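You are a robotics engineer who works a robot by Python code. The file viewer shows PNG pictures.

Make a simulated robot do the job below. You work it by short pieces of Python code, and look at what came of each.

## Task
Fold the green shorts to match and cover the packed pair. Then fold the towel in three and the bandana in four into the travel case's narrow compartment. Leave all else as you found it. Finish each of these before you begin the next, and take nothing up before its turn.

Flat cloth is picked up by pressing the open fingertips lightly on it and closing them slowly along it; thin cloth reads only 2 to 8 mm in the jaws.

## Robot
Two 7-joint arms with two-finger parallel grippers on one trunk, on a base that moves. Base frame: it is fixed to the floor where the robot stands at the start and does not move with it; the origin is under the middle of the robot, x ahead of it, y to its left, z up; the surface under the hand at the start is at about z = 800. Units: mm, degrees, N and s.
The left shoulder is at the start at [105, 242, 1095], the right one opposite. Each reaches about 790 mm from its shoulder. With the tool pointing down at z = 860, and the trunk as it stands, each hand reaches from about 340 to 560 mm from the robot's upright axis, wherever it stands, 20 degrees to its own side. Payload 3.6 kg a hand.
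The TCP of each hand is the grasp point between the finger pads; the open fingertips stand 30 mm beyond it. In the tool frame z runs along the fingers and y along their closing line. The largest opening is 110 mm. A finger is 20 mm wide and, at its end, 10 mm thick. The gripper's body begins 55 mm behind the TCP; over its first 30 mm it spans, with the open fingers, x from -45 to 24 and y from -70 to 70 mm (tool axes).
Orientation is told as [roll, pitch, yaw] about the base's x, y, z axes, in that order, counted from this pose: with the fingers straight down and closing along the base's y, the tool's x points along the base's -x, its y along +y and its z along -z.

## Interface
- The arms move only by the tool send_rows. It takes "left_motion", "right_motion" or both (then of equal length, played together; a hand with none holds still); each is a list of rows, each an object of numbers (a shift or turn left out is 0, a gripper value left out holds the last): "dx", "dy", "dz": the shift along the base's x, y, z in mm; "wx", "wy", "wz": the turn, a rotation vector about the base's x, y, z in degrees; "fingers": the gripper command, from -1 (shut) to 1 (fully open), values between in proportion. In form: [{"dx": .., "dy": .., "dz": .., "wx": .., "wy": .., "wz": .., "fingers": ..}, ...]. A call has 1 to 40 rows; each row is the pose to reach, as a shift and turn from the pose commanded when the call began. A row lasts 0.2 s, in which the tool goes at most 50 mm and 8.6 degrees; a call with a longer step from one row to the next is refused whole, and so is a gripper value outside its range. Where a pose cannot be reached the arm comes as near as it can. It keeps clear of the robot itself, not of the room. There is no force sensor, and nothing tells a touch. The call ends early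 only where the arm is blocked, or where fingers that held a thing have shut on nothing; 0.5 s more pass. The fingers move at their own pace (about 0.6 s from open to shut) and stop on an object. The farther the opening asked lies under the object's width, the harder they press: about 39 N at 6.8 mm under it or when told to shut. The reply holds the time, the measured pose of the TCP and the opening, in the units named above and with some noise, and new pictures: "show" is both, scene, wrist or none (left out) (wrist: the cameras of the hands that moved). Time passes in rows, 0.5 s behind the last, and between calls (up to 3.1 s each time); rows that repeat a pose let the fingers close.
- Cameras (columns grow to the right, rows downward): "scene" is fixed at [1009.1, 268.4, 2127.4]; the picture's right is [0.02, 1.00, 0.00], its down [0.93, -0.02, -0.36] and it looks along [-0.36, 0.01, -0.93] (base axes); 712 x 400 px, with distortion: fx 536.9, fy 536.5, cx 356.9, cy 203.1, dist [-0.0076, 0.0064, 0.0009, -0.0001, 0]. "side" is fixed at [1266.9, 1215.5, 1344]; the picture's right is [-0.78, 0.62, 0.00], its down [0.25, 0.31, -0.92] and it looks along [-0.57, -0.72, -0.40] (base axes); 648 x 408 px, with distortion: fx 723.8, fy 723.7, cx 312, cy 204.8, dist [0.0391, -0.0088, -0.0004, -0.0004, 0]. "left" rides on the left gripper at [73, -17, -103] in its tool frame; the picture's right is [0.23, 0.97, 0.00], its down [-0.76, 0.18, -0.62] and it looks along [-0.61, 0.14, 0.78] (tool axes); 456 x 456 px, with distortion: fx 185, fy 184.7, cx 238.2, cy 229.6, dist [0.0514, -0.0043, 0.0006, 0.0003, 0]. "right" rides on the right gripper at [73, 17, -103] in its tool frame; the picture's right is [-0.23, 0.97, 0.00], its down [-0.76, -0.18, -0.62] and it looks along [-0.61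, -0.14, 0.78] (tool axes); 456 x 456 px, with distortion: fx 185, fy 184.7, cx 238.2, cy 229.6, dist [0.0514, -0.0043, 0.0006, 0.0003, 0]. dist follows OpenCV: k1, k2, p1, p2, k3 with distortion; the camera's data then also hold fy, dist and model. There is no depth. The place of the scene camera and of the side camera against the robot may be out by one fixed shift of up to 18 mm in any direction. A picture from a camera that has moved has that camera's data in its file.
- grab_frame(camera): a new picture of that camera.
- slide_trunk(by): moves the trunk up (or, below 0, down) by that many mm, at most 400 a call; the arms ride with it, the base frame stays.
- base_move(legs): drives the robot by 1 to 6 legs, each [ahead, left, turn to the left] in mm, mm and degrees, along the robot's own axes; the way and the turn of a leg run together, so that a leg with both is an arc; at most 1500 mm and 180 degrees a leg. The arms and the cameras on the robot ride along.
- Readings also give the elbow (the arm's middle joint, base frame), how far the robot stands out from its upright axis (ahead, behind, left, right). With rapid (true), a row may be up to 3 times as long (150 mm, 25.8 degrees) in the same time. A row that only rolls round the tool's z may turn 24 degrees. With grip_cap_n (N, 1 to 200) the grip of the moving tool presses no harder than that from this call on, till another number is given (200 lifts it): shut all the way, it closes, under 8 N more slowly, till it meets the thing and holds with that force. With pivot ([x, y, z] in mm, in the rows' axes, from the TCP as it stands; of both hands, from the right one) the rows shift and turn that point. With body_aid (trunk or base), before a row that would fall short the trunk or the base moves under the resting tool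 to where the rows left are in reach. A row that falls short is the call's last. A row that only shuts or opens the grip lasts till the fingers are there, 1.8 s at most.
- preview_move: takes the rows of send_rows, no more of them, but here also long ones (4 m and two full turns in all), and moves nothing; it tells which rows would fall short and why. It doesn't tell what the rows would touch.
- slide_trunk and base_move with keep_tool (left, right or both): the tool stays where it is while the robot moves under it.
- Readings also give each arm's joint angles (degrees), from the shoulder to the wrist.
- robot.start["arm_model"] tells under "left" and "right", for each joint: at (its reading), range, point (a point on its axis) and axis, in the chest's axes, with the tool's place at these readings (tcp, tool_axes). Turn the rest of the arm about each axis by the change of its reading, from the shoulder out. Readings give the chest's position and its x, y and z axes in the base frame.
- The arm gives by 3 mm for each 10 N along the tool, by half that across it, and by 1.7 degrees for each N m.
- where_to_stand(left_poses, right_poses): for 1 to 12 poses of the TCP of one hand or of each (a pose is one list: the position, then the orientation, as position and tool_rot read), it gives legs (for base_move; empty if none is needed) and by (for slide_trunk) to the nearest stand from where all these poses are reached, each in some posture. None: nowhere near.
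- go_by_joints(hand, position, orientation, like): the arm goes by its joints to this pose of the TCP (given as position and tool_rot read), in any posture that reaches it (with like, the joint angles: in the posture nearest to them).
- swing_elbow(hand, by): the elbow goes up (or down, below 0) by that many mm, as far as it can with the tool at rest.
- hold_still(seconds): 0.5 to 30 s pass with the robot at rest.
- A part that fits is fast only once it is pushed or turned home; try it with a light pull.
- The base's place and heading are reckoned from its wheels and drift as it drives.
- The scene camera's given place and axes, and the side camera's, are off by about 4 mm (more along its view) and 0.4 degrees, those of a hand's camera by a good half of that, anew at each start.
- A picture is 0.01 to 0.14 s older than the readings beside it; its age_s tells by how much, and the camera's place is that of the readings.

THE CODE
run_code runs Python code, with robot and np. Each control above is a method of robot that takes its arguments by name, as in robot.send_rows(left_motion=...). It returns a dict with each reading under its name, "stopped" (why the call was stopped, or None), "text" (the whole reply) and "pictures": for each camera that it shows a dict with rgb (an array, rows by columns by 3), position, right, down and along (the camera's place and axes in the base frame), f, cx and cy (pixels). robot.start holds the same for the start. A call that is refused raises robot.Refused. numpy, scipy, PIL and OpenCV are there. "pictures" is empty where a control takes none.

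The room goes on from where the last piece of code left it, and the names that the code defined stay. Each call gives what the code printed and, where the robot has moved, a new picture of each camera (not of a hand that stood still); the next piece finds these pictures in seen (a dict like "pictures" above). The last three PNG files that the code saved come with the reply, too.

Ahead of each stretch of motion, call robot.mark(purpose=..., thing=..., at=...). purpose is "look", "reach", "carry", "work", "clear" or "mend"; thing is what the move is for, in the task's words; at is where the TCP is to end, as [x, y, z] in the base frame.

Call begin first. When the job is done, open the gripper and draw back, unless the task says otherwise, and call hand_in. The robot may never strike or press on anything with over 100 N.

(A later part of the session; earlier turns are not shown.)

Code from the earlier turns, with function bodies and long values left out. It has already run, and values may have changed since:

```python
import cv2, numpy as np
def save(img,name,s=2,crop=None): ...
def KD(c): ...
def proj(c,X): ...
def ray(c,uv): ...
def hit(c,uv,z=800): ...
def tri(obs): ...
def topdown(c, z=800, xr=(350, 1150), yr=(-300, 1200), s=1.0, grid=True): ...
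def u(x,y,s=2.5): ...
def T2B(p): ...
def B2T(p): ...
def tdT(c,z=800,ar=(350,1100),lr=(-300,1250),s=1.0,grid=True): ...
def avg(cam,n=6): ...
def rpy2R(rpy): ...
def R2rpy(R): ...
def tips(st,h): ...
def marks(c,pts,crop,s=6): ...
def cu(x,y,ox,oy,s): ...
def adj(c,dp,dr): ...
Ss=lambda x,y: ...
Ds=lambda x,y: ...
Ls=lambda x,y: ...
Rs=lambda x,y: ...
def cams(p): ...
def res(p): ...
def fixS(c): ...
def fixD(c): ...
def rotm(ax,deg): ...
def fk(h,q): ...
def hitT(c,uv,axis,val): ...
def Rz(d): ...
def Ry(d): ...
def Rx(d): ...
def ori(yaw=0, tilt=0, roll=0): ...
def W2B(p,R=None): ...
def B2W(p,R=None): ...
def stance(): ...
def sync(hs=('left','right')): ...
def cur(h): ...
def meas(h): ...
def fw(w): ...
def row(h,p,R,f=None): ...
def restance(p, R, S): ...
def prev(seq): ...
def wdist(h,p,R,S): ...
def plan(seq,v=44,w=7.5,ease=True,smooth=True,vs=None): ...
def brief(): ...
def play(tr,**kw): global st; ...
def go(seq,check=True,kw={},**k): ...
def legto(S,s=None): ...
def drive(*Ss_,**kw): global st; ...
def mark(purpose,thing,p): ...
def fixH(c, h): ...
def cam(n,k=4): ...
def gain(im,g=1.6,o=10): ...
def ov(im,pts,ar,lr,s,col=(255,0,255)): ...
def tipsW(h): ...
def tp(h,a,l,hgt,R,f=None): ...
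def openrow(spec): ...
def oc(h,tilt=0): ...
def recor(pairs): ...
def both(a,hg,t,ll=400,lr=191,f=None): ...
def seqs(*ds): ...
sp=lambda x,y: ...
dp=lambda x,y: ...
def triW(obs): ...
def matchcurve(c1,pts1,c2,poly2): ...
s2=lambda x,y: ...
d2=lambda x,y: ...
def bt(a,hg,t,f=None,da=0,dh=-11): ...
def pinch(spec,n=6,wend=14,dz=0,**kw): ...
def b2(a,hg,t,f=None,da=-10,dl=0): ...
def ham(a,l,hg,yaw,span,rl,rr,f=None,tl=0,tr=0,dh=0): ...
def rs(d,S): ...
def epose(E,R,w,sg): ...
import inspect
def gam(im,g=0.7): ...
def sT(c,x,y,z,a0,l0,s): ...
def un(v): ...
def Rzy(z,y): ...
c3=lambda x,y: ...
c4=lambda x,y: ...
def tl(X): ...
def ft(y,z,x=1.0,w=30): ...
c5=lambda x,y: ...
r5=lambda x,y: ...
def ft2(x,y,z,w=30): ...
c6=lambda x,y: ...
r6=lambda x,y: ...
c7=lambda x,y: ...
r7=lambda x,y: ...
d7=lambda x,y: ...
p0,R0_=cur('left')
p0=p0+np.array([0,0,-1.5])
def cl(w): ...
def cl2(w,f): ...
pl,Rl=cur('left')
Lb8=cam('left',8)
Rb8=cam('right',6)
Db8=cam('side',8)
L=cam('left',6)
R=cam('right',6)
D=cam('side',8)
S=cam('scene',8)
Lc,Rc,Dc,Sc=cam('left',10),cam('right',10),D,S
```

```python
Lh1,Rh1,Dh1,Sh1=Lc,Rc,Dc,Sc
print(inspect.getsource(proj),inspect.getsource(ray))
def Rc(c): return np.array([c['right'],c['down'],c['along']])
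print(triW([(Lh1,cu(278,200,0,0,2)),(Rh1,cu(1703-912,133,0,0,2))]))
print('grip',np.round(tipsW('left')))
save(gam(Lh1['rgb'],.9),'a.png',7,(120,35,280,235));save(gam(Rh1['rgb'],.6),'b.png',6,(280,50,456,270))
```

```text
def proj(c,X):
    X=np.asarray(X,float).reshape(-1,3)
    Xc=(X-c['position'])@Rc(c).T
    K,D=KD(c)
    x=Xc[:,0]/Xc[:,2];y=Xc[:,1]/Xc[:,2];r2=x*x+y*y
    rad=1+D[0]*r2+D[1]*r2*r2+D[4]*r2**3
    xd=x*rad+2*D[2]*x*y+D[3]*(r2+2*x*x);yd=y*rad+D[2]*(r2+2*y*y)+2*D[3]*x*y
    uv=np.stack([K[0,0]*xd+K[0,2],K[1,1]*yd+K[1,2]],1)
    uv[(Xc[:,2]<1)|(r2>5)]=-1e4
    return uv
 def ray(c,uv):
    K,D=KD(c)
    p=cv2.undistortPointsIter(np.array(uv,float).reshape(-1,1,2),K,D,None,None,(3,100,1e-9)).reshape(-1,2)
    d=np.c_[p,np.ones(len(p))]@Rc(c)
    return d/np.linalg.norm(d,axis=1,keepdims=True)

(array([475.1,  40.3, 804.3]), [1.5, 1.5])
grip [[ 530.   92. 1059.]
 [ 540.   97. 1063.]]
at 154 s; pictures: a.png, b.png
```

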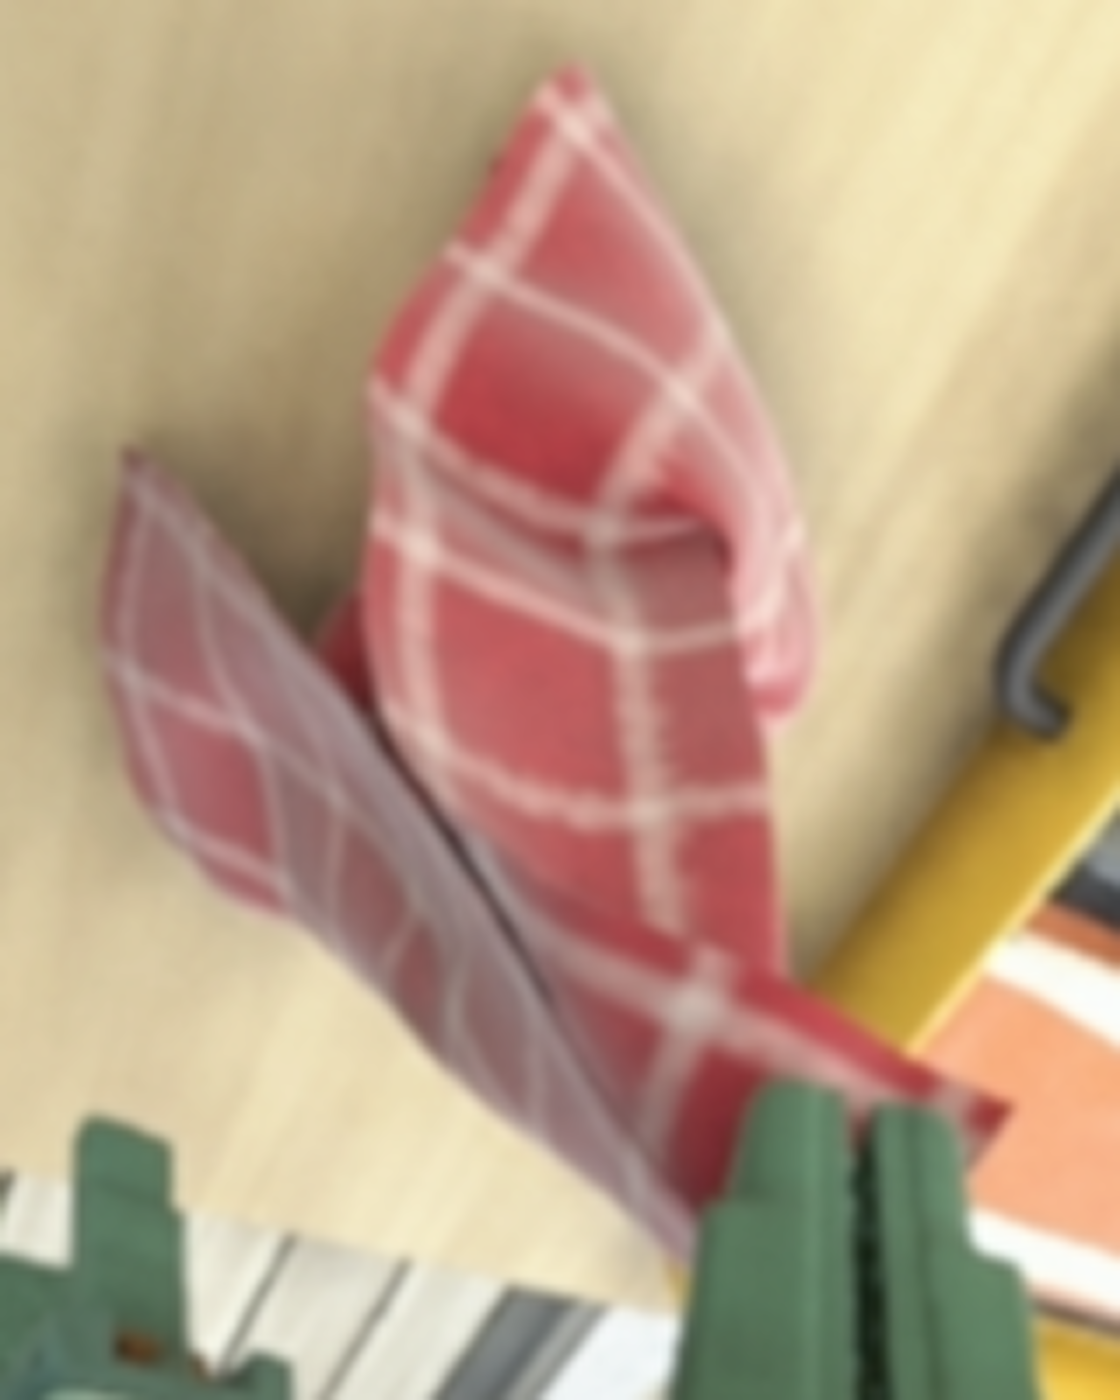

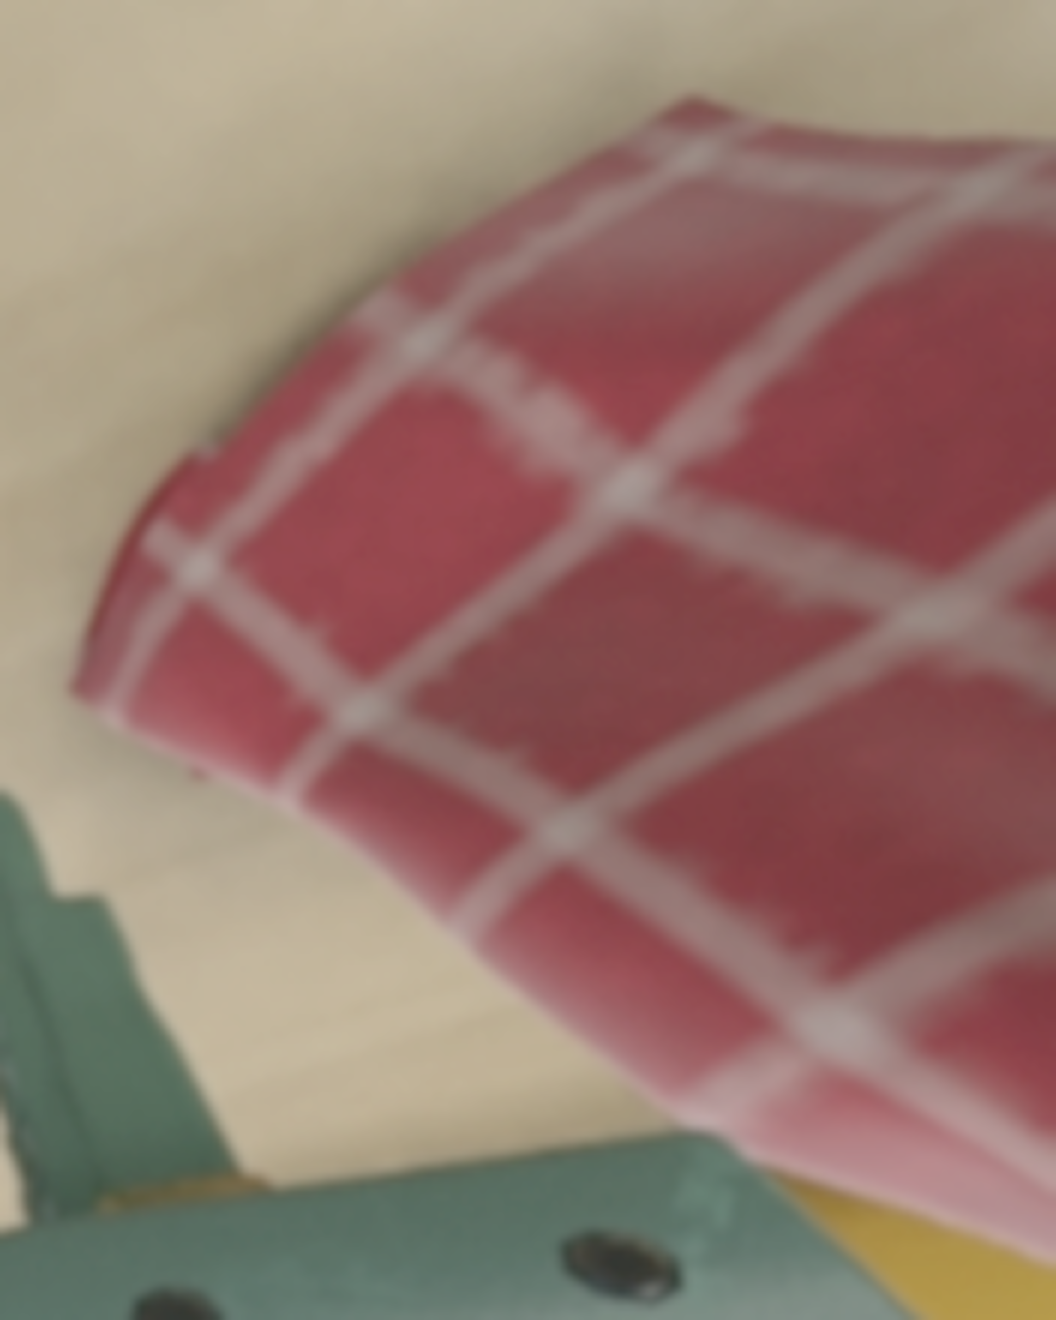

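```python
def Rside(az,down,sp=0):
    z=np.array([np.cos(np.radians(az))*np.cos(np.radians(down)),np.sin(np.radians(az))*np.cos(np.radians(down)),-np.sin(np.radians(down))])
    y=np.array([np.sin(np.radians(az)),-np.cos(np.radians(az)),0]);return Rzy(z,y)@Rz(sp)
for yw,tl_,h_ in ((0,15,420),(15,15,420),(15,25,420),(15,15,380)):
    print(yw,tl_,h_,prev({'left':[tp('left',560,90,340,ori(-50,10,12),-1.0),tp('left',600,70,h_,ori(yw,tl_,5),-1.0)]})[:400])
print(prev({'right':[tp('right',520,-100,130,ori(-80,0,35),fw(40)),tp('right',560,-50,160,Rside(25,25),fw(40)),tp('right',630,-10,150,Rside(15,15),fw(40))]})[:400])
```

```text
0 15 420 every row is in reach
15 15 420 left hand would fall short: row 2 (row 2: joint 5 at its end (1 is at the shoulder); short by 13.0 mm and 8.0 degrees; another posture of the arm reaches the last pose; with body_aid the robot looks for a place from which the rows are in reach)
15 25 420 every row is in reach
15 15 380 every row is in reach
right hand would fall short: row 2, 3 (row 2: joint 4, 5 at its end (1 is at the shoulder); short by 34.0 mm and 57.0 degrees; another posture of the arm reaches the last pose; with body_aid the robot looks for a place from which the rows are in reach)
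at 154 s; pictures: scene, side
```

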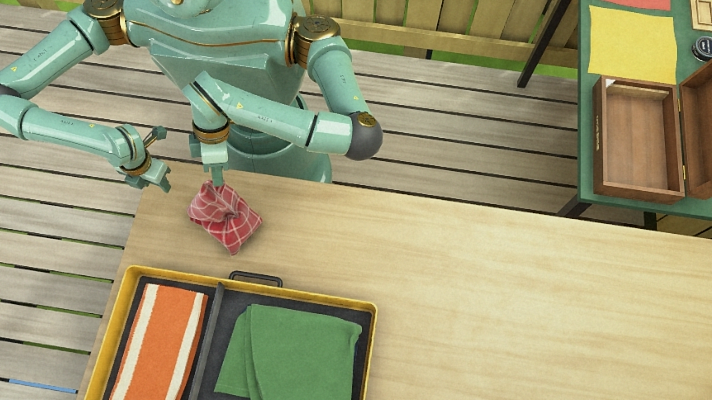

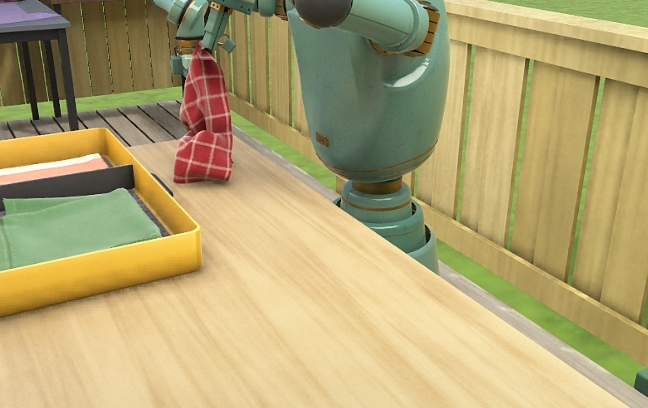

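```python
for az,dn in ((45,35),(30,30),(20,40),(60,25)):
    pre=[tp('right',570,-110,130,ori(-60,10,25),fw(40)),tp('right',610,-70,175,Rside(az,dn+8),fw(40)),tp('right',640,50,150,Rside(az,dn),fw(40)),tp('right',640,-60,330,oc('right',50),fw(40))]
    print(az,dn,prev({'right':pre})[:300])
for yw,tl_,h_ in ((25,25,410),(35,25,410),(25,15,400)):
    print(yw,tl_,h_,prev({'left':[tp('left',560,110,340,ori(-50,10,12),-1.0),tp('left',600,125,h_,ori(yw,tl_,0),-1.0)]})[:300])
```

```text
45 35 every row is in reach
30 30 right hand would fall short: row 3 (row 3: joint 5 at its end (1 is at the shoulder); short by 51.0 mm and 5.0 degrees; another posture of the arm reaches the last pose; with body_aid the robot looks for a place from which the rows are in reach)
20 40 every row is in reach
60 25 every row is in reach
25 25 410 every row is in reach
35 25 410 every row is in reach
25 15 400 every row is in reach
at 154 s; pictures: scene, side
```

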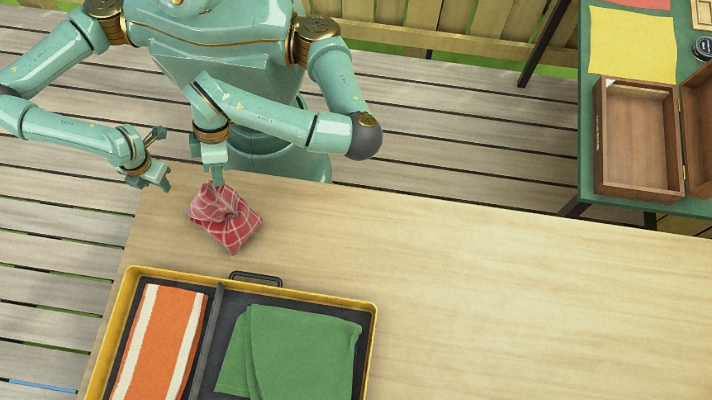

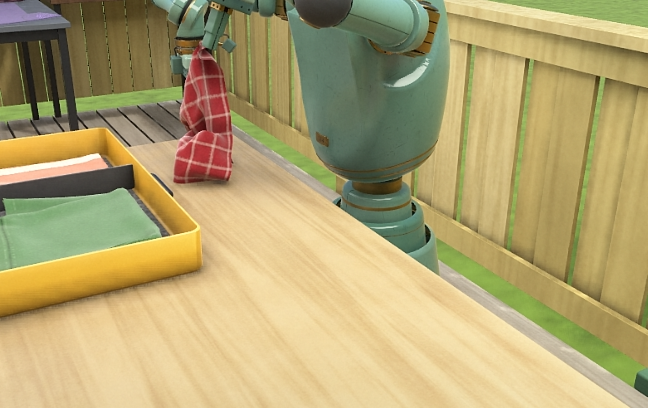

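```python
mark('reach','bandana',np.array([620,40,960.]))
sq={'left':[tp('left',560,120,365,ori(-40,12,12),-1.0),tp('left',590,140,415,ori(20,22,0),-1.0)],
    'right':[tp('right',560,-105,135,ori(-70,-8,15),fw(40)),tp('right',585,-55,175,Rside(55,35),fw(40))]}
go(sq,v=26)
brief()
L=cam('left',6);R=cam('right',6);D=cam('side',8);S=cam('scene',8)
save(np.hstack([L['rgb'][:300],gam(R['rgb'][:300],.7)]),'a.png',2);save(gam(S['rgb']),'b.png',6,(120,130,310,290));save(gam(D['rgb']),'c.png',6,(100,0,300,195))
```

```text
left: p=[ 579.6  135.6 1238.4] err=[ 0.2 -0.5  0.6] rpy=[  0. -22.  20.] w=1.6 elbow=[ 363.  343. 1325.] q=[ 155.   24. -102.   85.  157. -124.  120.]
right: p=[570.7 -75.6 993.6] err=[-0.2 -0.5  0.4] rpy=[  -1.   55. -125.] w=40.6 elbow=[ 385. -454.  995.] q=[  73.   47.  -53.  130. -136.   72.    2.]
stance [72.8 -4.1  0.5] chest 1101.5 t 158.0
at 159 s; pictures: scene, right, left, side, a.png, b.png, c.png
```

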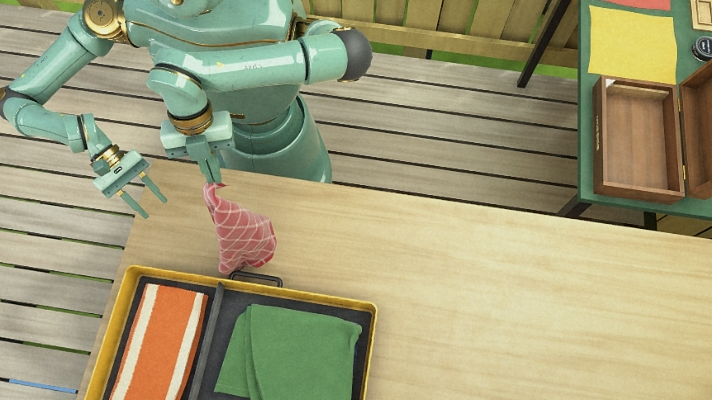

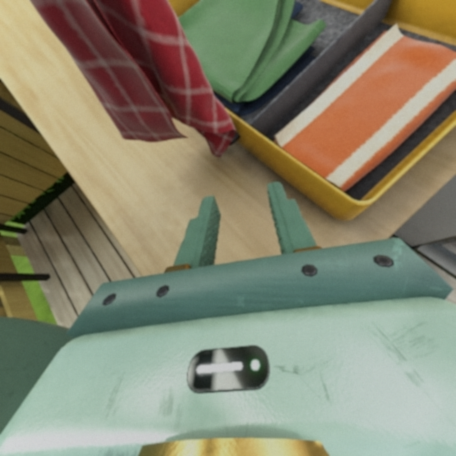

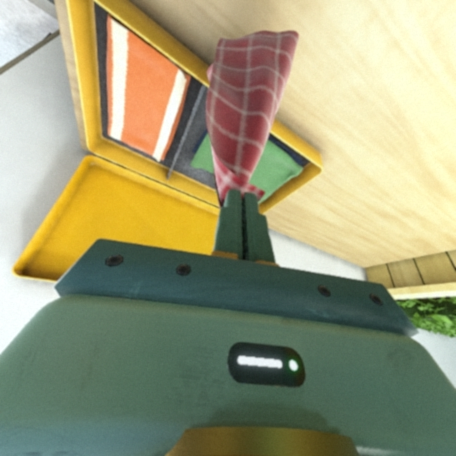

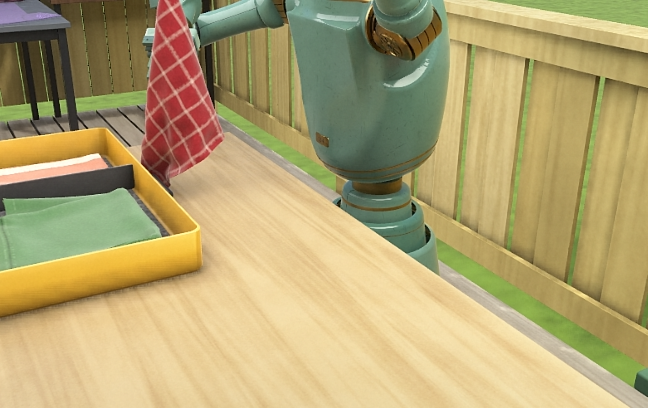

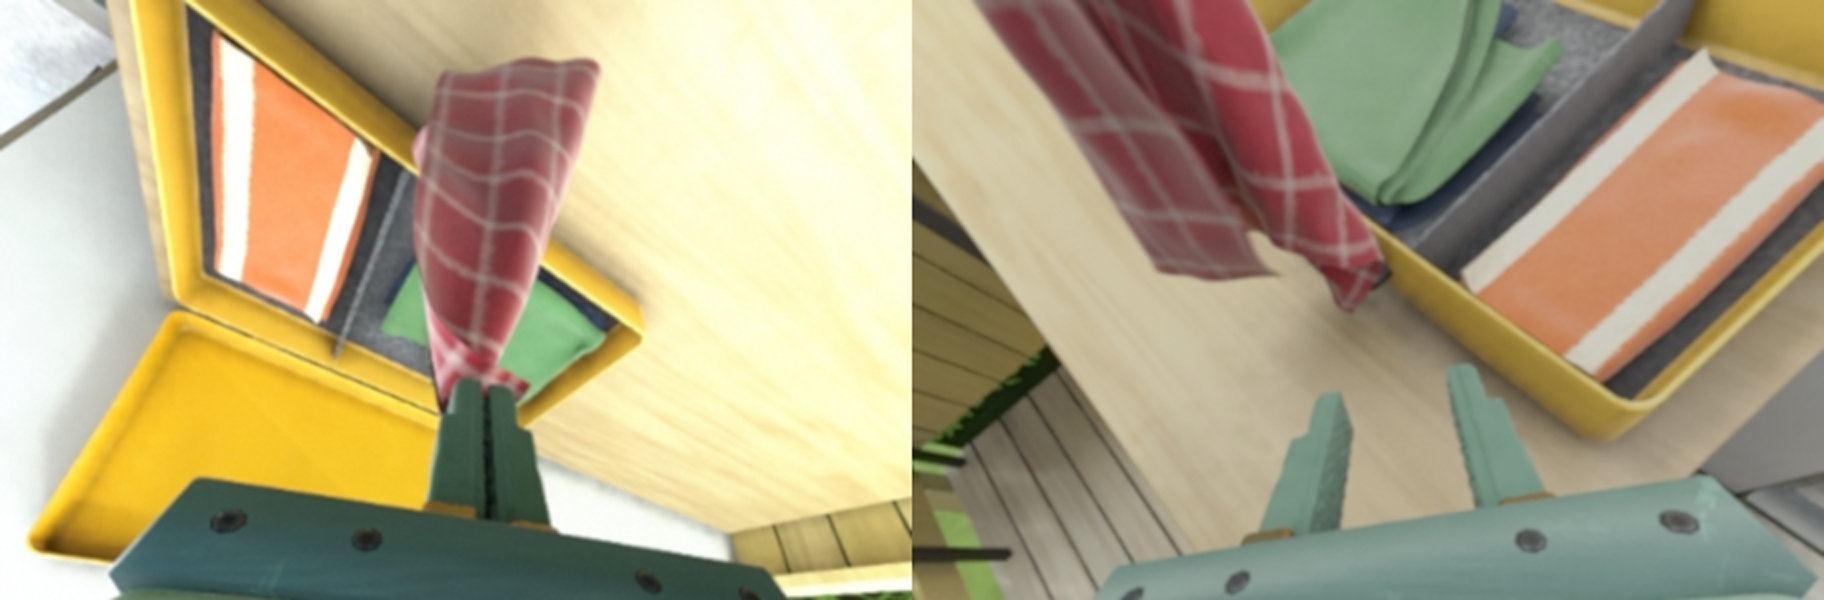

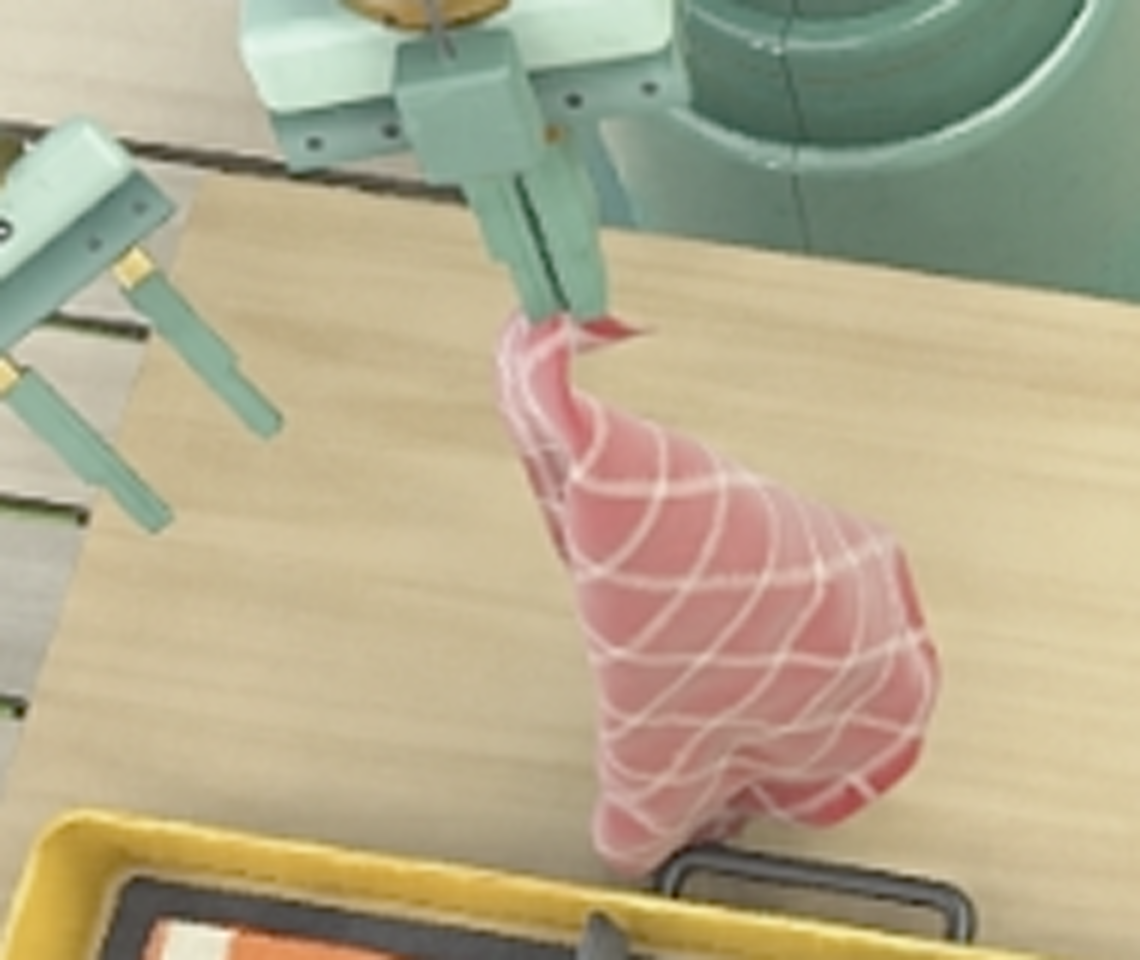

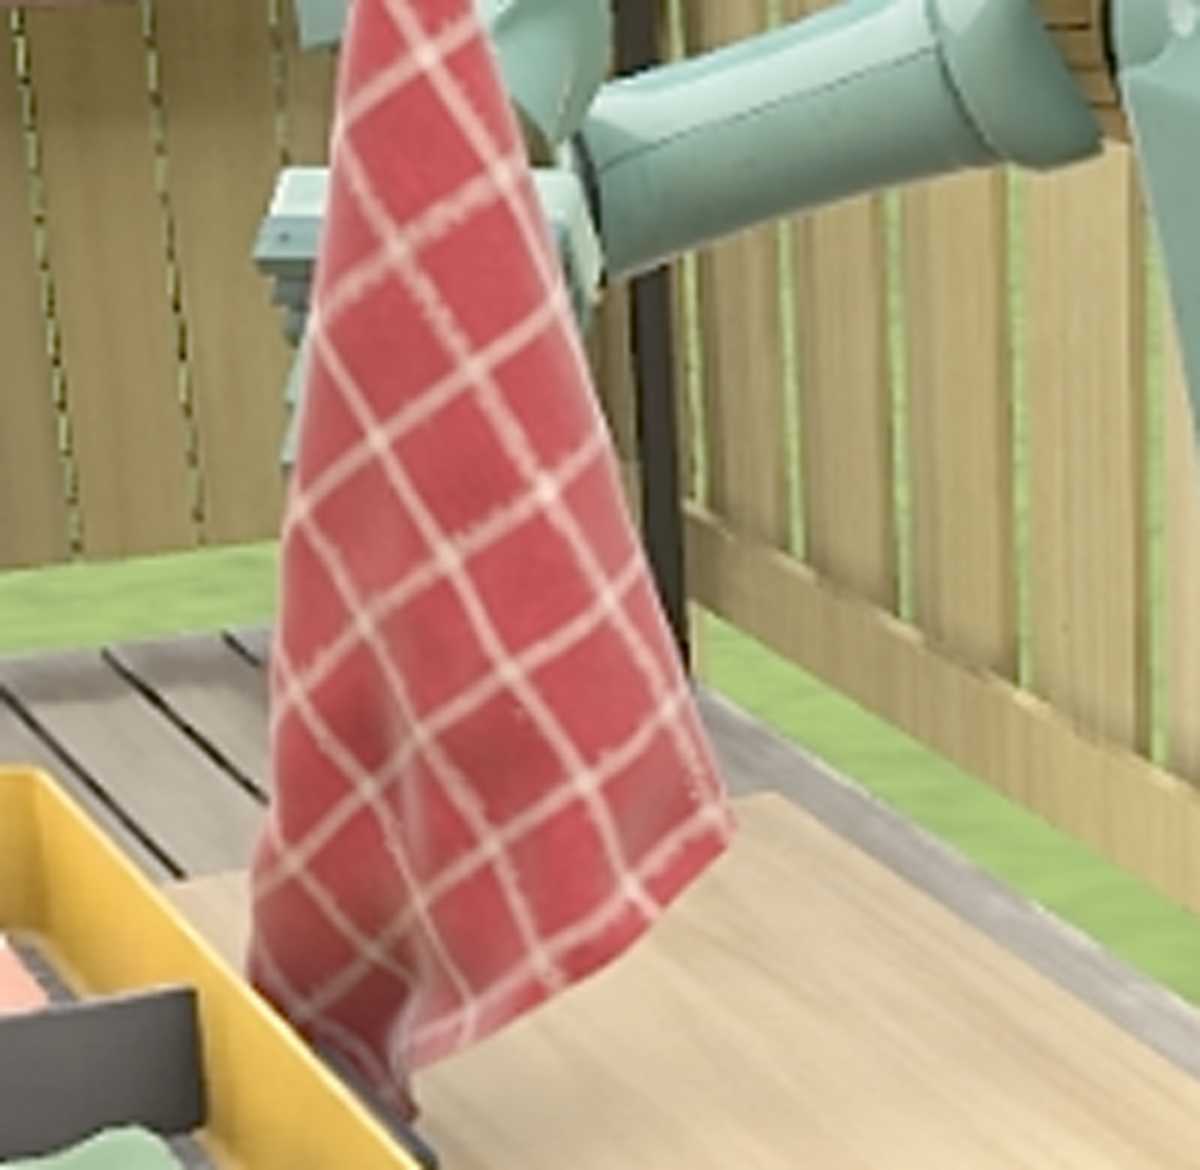

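```python
Lh2,Rh2,Dh2,Sh2=cam('left',10),cam('right',12),cam('side',10),cam('scene',10)
save(gam(Rh2['rgb'],.6),'a.png',6,(20,0,260,180));save(gam(Lh2['rgb'],.8),'b.png',6,(180,15,320,220))
print(B2W(Rh2['position']),B2W(Lh2['position']))
```

```text
[ 537.62813357 -132.14610203 1111.8       ] [ 465.82448049   73.61962739 1306.1       ]
at 160 s; pictures: a.png, b.png
```

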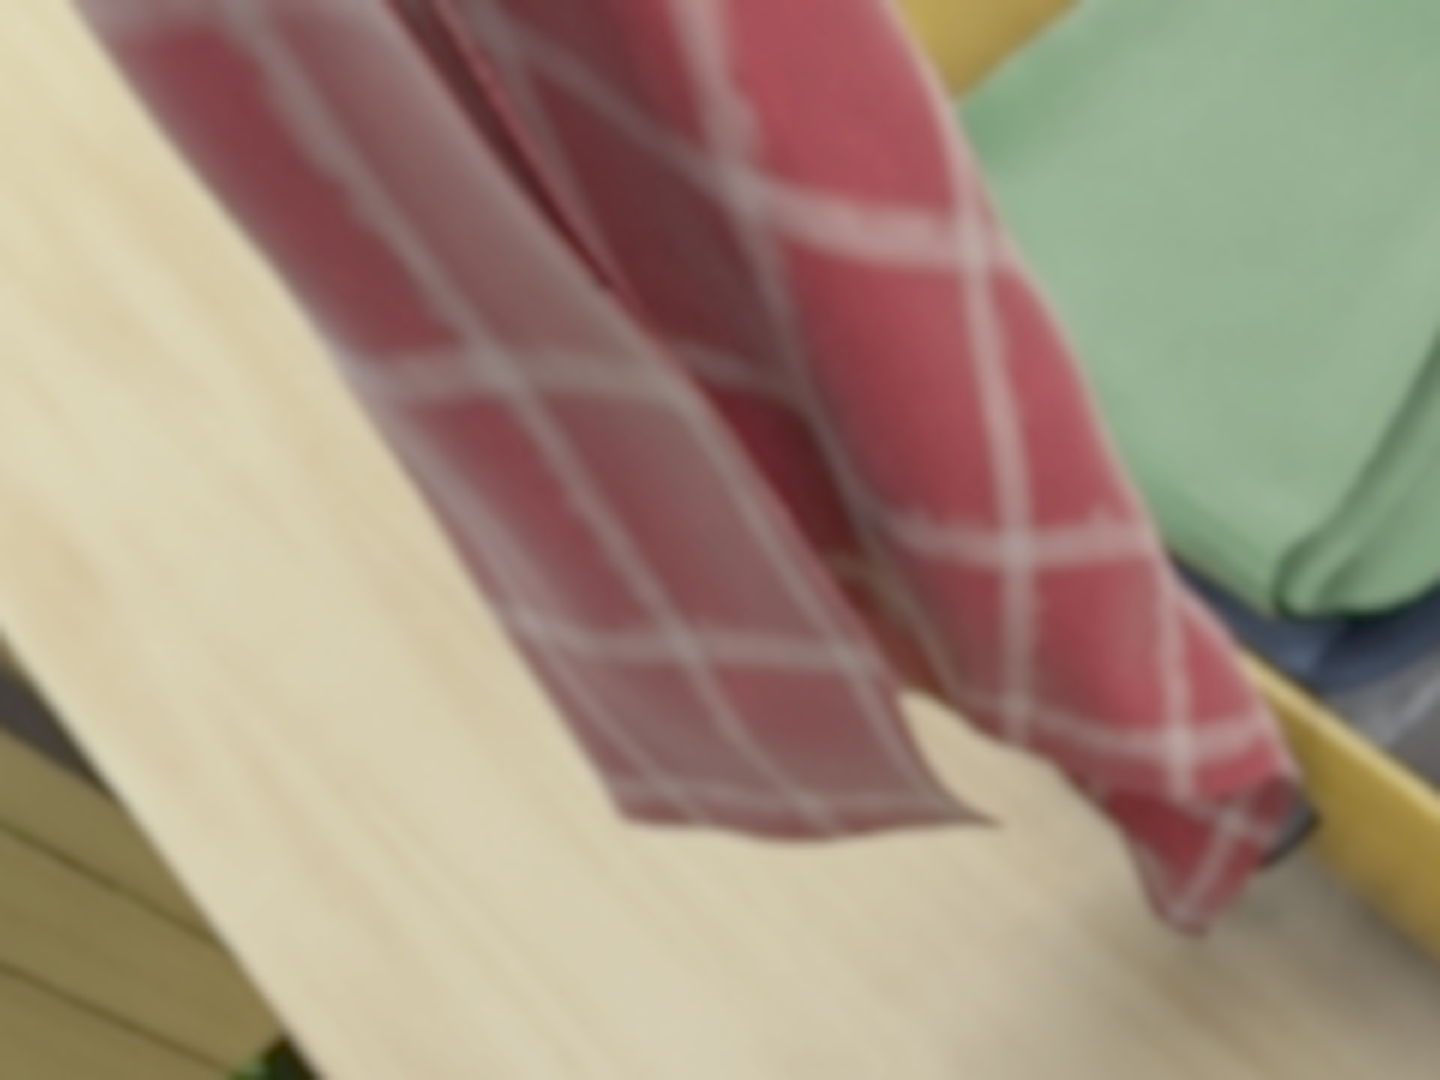

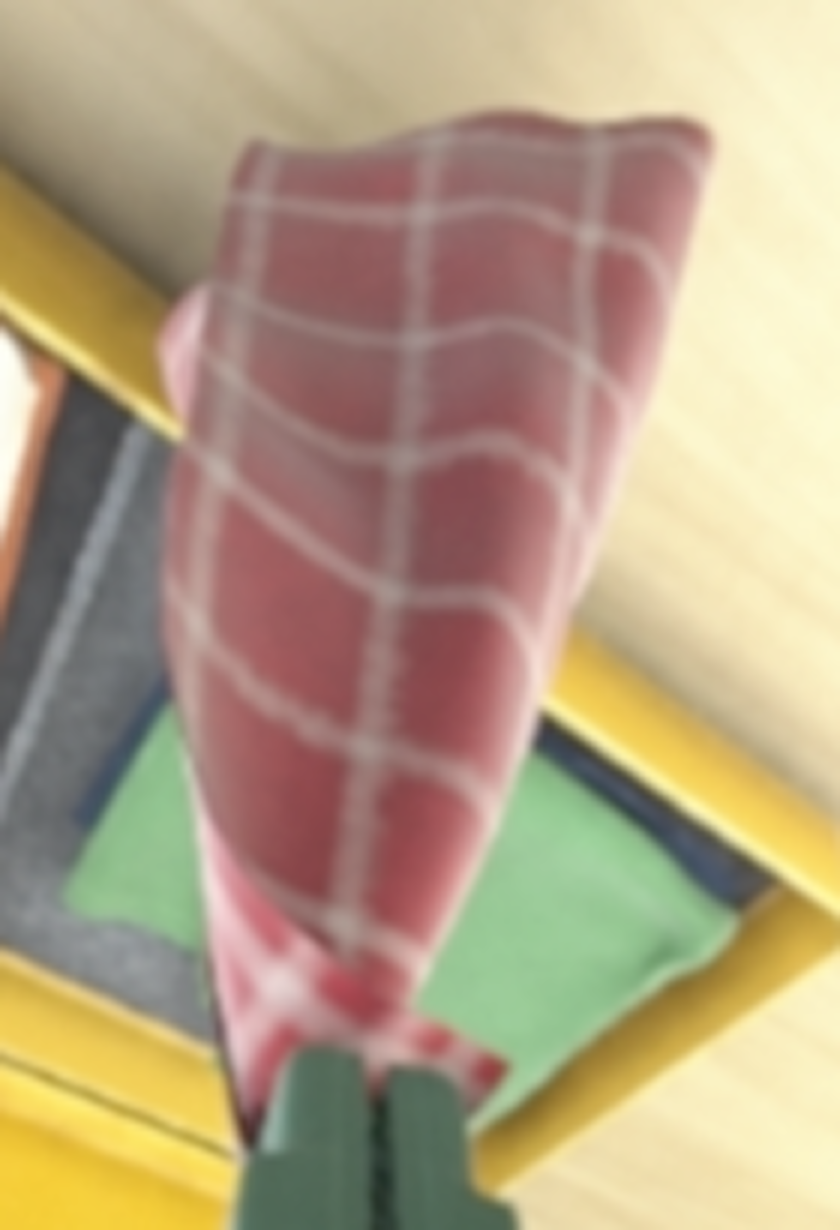

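```python
rr=lambda x,y:(Rh2,cu(x,y,20,0,6));ll=lambda x,y:(Lh2,cu(x,y,180,15,6))
Q={}
for k,o in {'tip':[rr(998,823),ll(250,140)],'N0':[rr(930,800),ll(264,158)],'N1':[rr(850,660),ll(255,200)],'N2':[rr(690,385),ll(243,300)],'M0':[rr(805,805),ll(435,140)],'M1':[rr(690,650),ll(422,215)],'M2':[rr(495,370),ll(415,342)],'K0':[rr(675,800),ll(597,145)],'K1':[rr(545,640),ll(590,237)],'K2':[rr(375,385),ll(582,362)]}.items():
    X,e=triW(o);Q[k]=X;print(k,X,np.round(e,1))
print(np.round(tipsW('left')))
print(triW([rr(1195,935),(Dh2,cu(418,1115,100,0,6))]))
```

```text
tip [607.6  91.5 919.8] [0.2 0.2]
N0 [601.2  95.2 933. ] [2.8 2.8]
N1 [601.4  95.9 963. ] [0.2 0.2]
N2 [ 603.9   99.3 1003.6] [0.9 0.9]
M0 [580.7 129.1 923.7] [0.8 0.8]
M1 [582.6 129.2 961. ] [0.7 0.7]
M2 [ 587.3  133.7 1003.7] [0.9 0.9]
K0 [560.5 163.  919.9] [1.3 1.3]
K1 [564.3 164.  958.2] [1.5 1.5]
K2 [572.4 167.9 996.6] [0.5 0.5]
[[ 592.  134. 1211.]
 [ 588.  145. 1211.]]
(array([649.4, 123.6, 809.3]), [2.1, 2.1])
at 160 s; pictures: none, as the robot has not moved
```

```python
Rg=Rside(113,18)
def tipP(X,R,w): return (np.asarray(X,float)-30*R[:,2],R,fw(w))
G=np.array([591,110,942.])
print(prev({'right':[tipP(G-70*Rg[:,2],Rg,28),tipP(G,Rg,28),tp('right',600,-60,330,oc('right',50),fw(28))]})[:300])
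mark('reach','bandana',G-30*Rg[:,2])
go({'right':[tipP([612,-5,972],Rside(90,25),32),tipP(G-62*Rg[:,2],Rg,28)]},v=36)
brief()
Rh3=cam('right',10);Lh3=cam('left',8);Sh3=cam('scene',6)
save(gam(Rh3['rgb'],.6),'a.png',3,(0,0,456,300));save(gam(Lh3['rgb'],.8),'b.png',5,(100,15,320,220))
```

```text
every row is in reach
left: p=[ 580.1  135.4 1238.2] err=[ 0.6 -0.7  0.4] rpy=[  0. -22.  20.] w=1.6 elbow=[ 363.  343. 1325.] q=[ 155.   24. -102.   85.  157. -124.  120.]
right: p=[624.9  28.9 970.2] err=[-0.3 -0.5 -0.2] rpy=[  0.  72. -67.] w=28.6 elbow=[ 463. -307.  987.] q=[  80.   16.  -58.   67.  -80.   92. -100.]
stance [72.8 -4.1  0.5] chest 1101.5 t 162.3
at 162 s; pictures: scene, right, side, a.png, b.png
```

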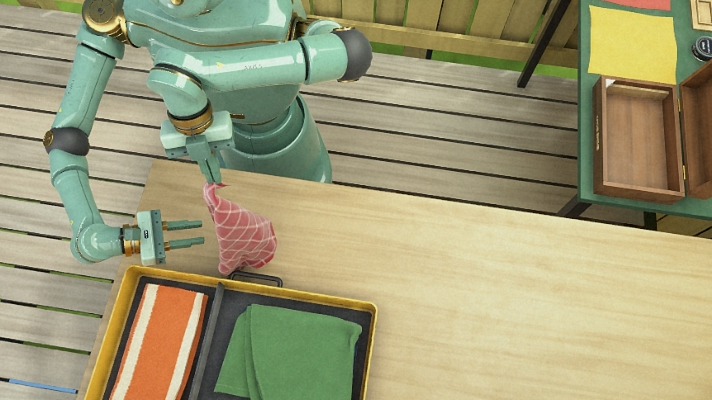

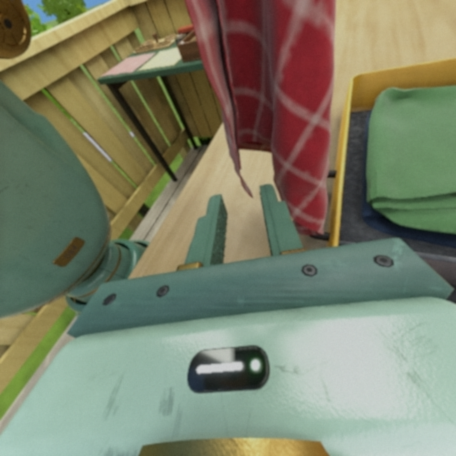

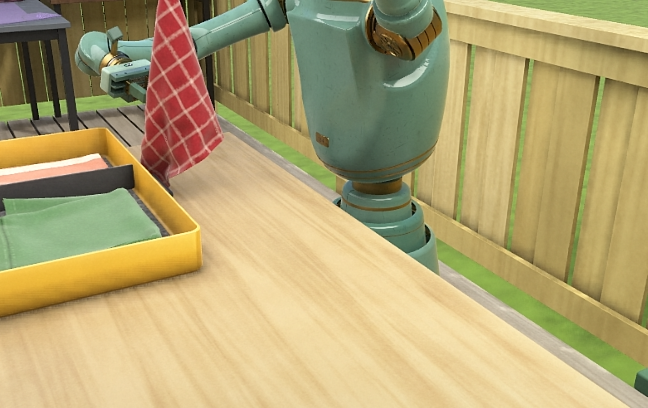

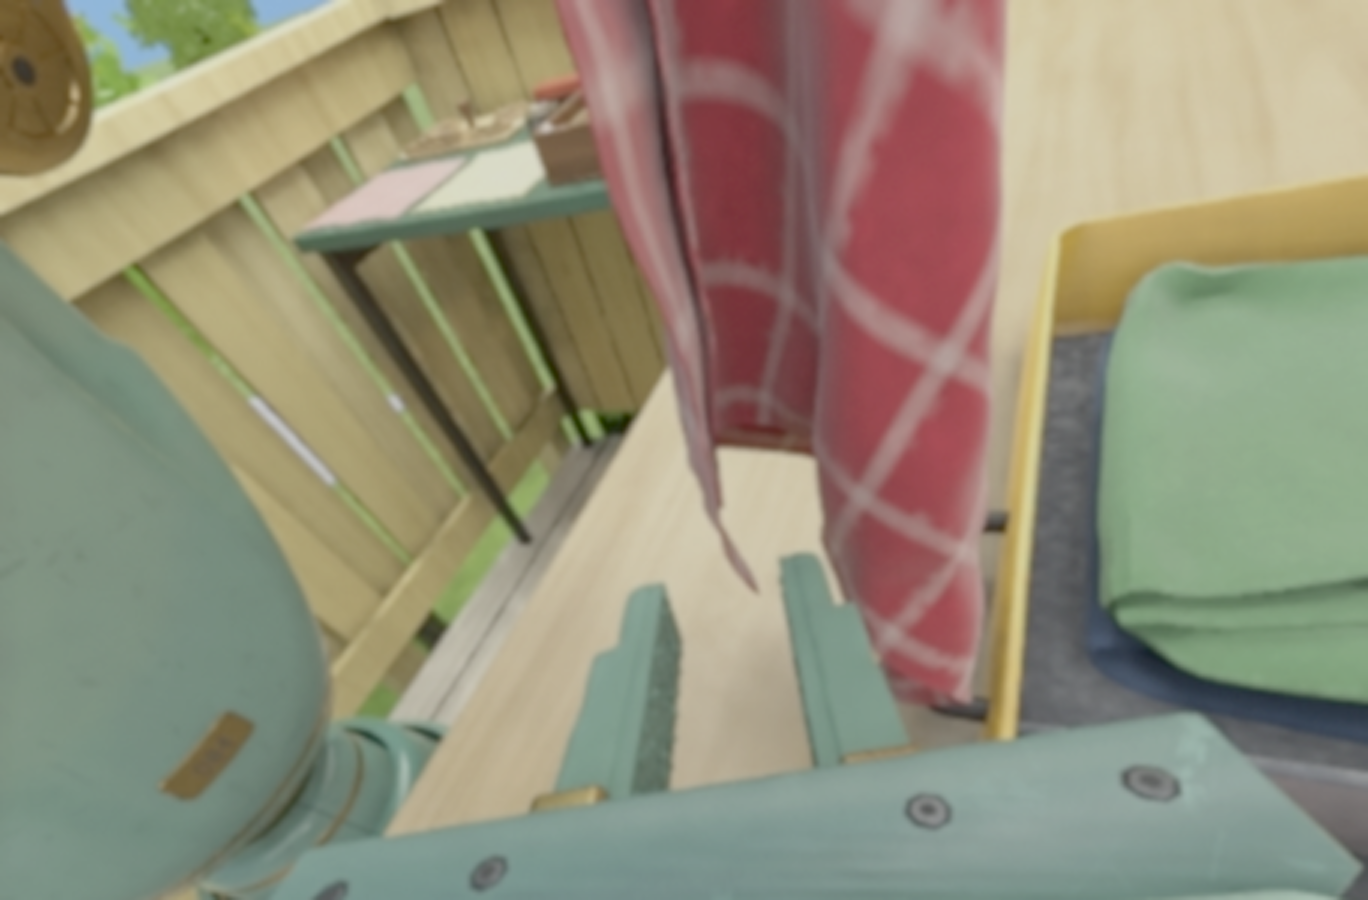

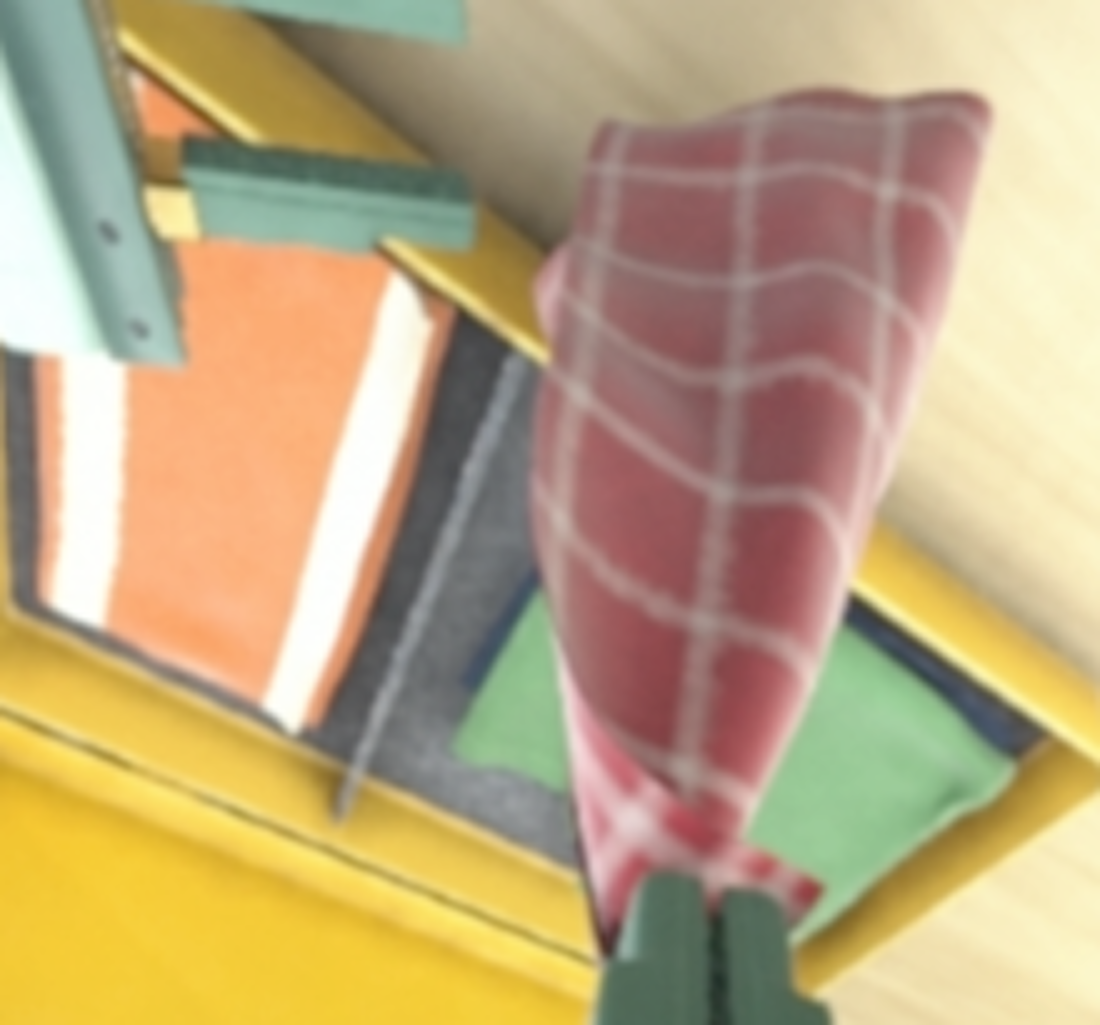

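```python
p0,R0_=cur('right')
r3=lambda x,y:(Rh3,cu(x,y,0,0,3))
for k,o in {'tip':[r3(757,595),rr(998,823)],'a':[r3(945,358),rr(975,245)],'b':[r3(862,495),rr(1015,550)],'c':[r3(830,255),rr(735,185)],'d':[r3(790,300),rr(800,405)],'d2':[r3(790,300),rr(520,50)],'e':[r3(762,400),rr(800,405)],'e2':[r3(762,400),rr(870,570)]}.items():
    X,e=triW(o);print(k,X,np.round(e,1),tl(X))
for k in Q: print(k,tl(Q[k]))
```

```text
tip [608.   92.9 919.2] [0.4 0.4] [-28.6   9.   77.8]
a [660.9 110.2 989.4] [1.5 1.5] [36.7 64.4 51.6]
b [643.  106.  952.5] [1.8 1.8] [ 2.6 46.3 65.9]
c [ 631.9  120.4 1008.6] [1.5 1.5] [61.4 41.7 65.3]
d [621.7 112.6 996. ] [8.5 8.5] [48.4 29.3 66.2]
d2 [ 619.   126.  1013.4] [13.1 13.1] [69.1 32.  73.5]
e [618.6  99.5 991.3] [2. 2.] [40.6 21.3 57.3]
e2 [614.6 104.1 976.4] [8.3 8.3] [28.2 19.4 67.4]
tip [-28.4   8.1  76.5]
N0 [-14.    3.6  78. ]
N1 [14.7  4.1 69.3]
N2 [54.   7.7 58.8]
M0 [-10.7  -2.  118.2]
M1 [ 24.5  -0.2 106.1]
M2 [65.9  5.9 95.1]
K0 [ -2.3  -7.4 156.6]
K1 [ 34.   -3.5 144.2]
K2 [ 70.6   5.5 132.7]
at 162 s; pictures: none, as the robot has not moved
```

```python
def mv(x,y,z,f): return (p0+R0_@np.array([x,y,z]),R0_,f)
play({'right':[mv(-1,2,22,fw(28)),mv(-2,3,46,fw(28)),mv(-2,2,62,fw(26)),mv(-2,2,63,-1.0)]})
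brief()
Rh4=cam('right',6);Lh4=cam('left',6)
save(gam(Rh4['rgb'],.6),'a.png',3,(0,0,456,300));save(gam(Lh4['rgb'],.8),'b.png',5,(100,0,320,220))
```

```text
left: p=[ 580.1  135.7 1238.1] err=[ 0.7 -0.4  0.3] rpy=[  0. -22.  20.] w=1.6 elbow=[ 363.  343. 1325.] q=[ 155.   24. -102.   85.  157. -124.  120.]
right: p=[604.2  84.3 949.1] err=[ 0.3 -0.5  0. ] rpy=[  0.  72. -67.] w=1.8 elbow=[ 462. -275.  970.] q=[ 77.  11. -60.  68. -82.  84. -96.]
stance [72.8 -4.1  0.5] chest 1101.5 t 164.1
at 164 s; pictures: scene, right, side, a.png, b.png
```

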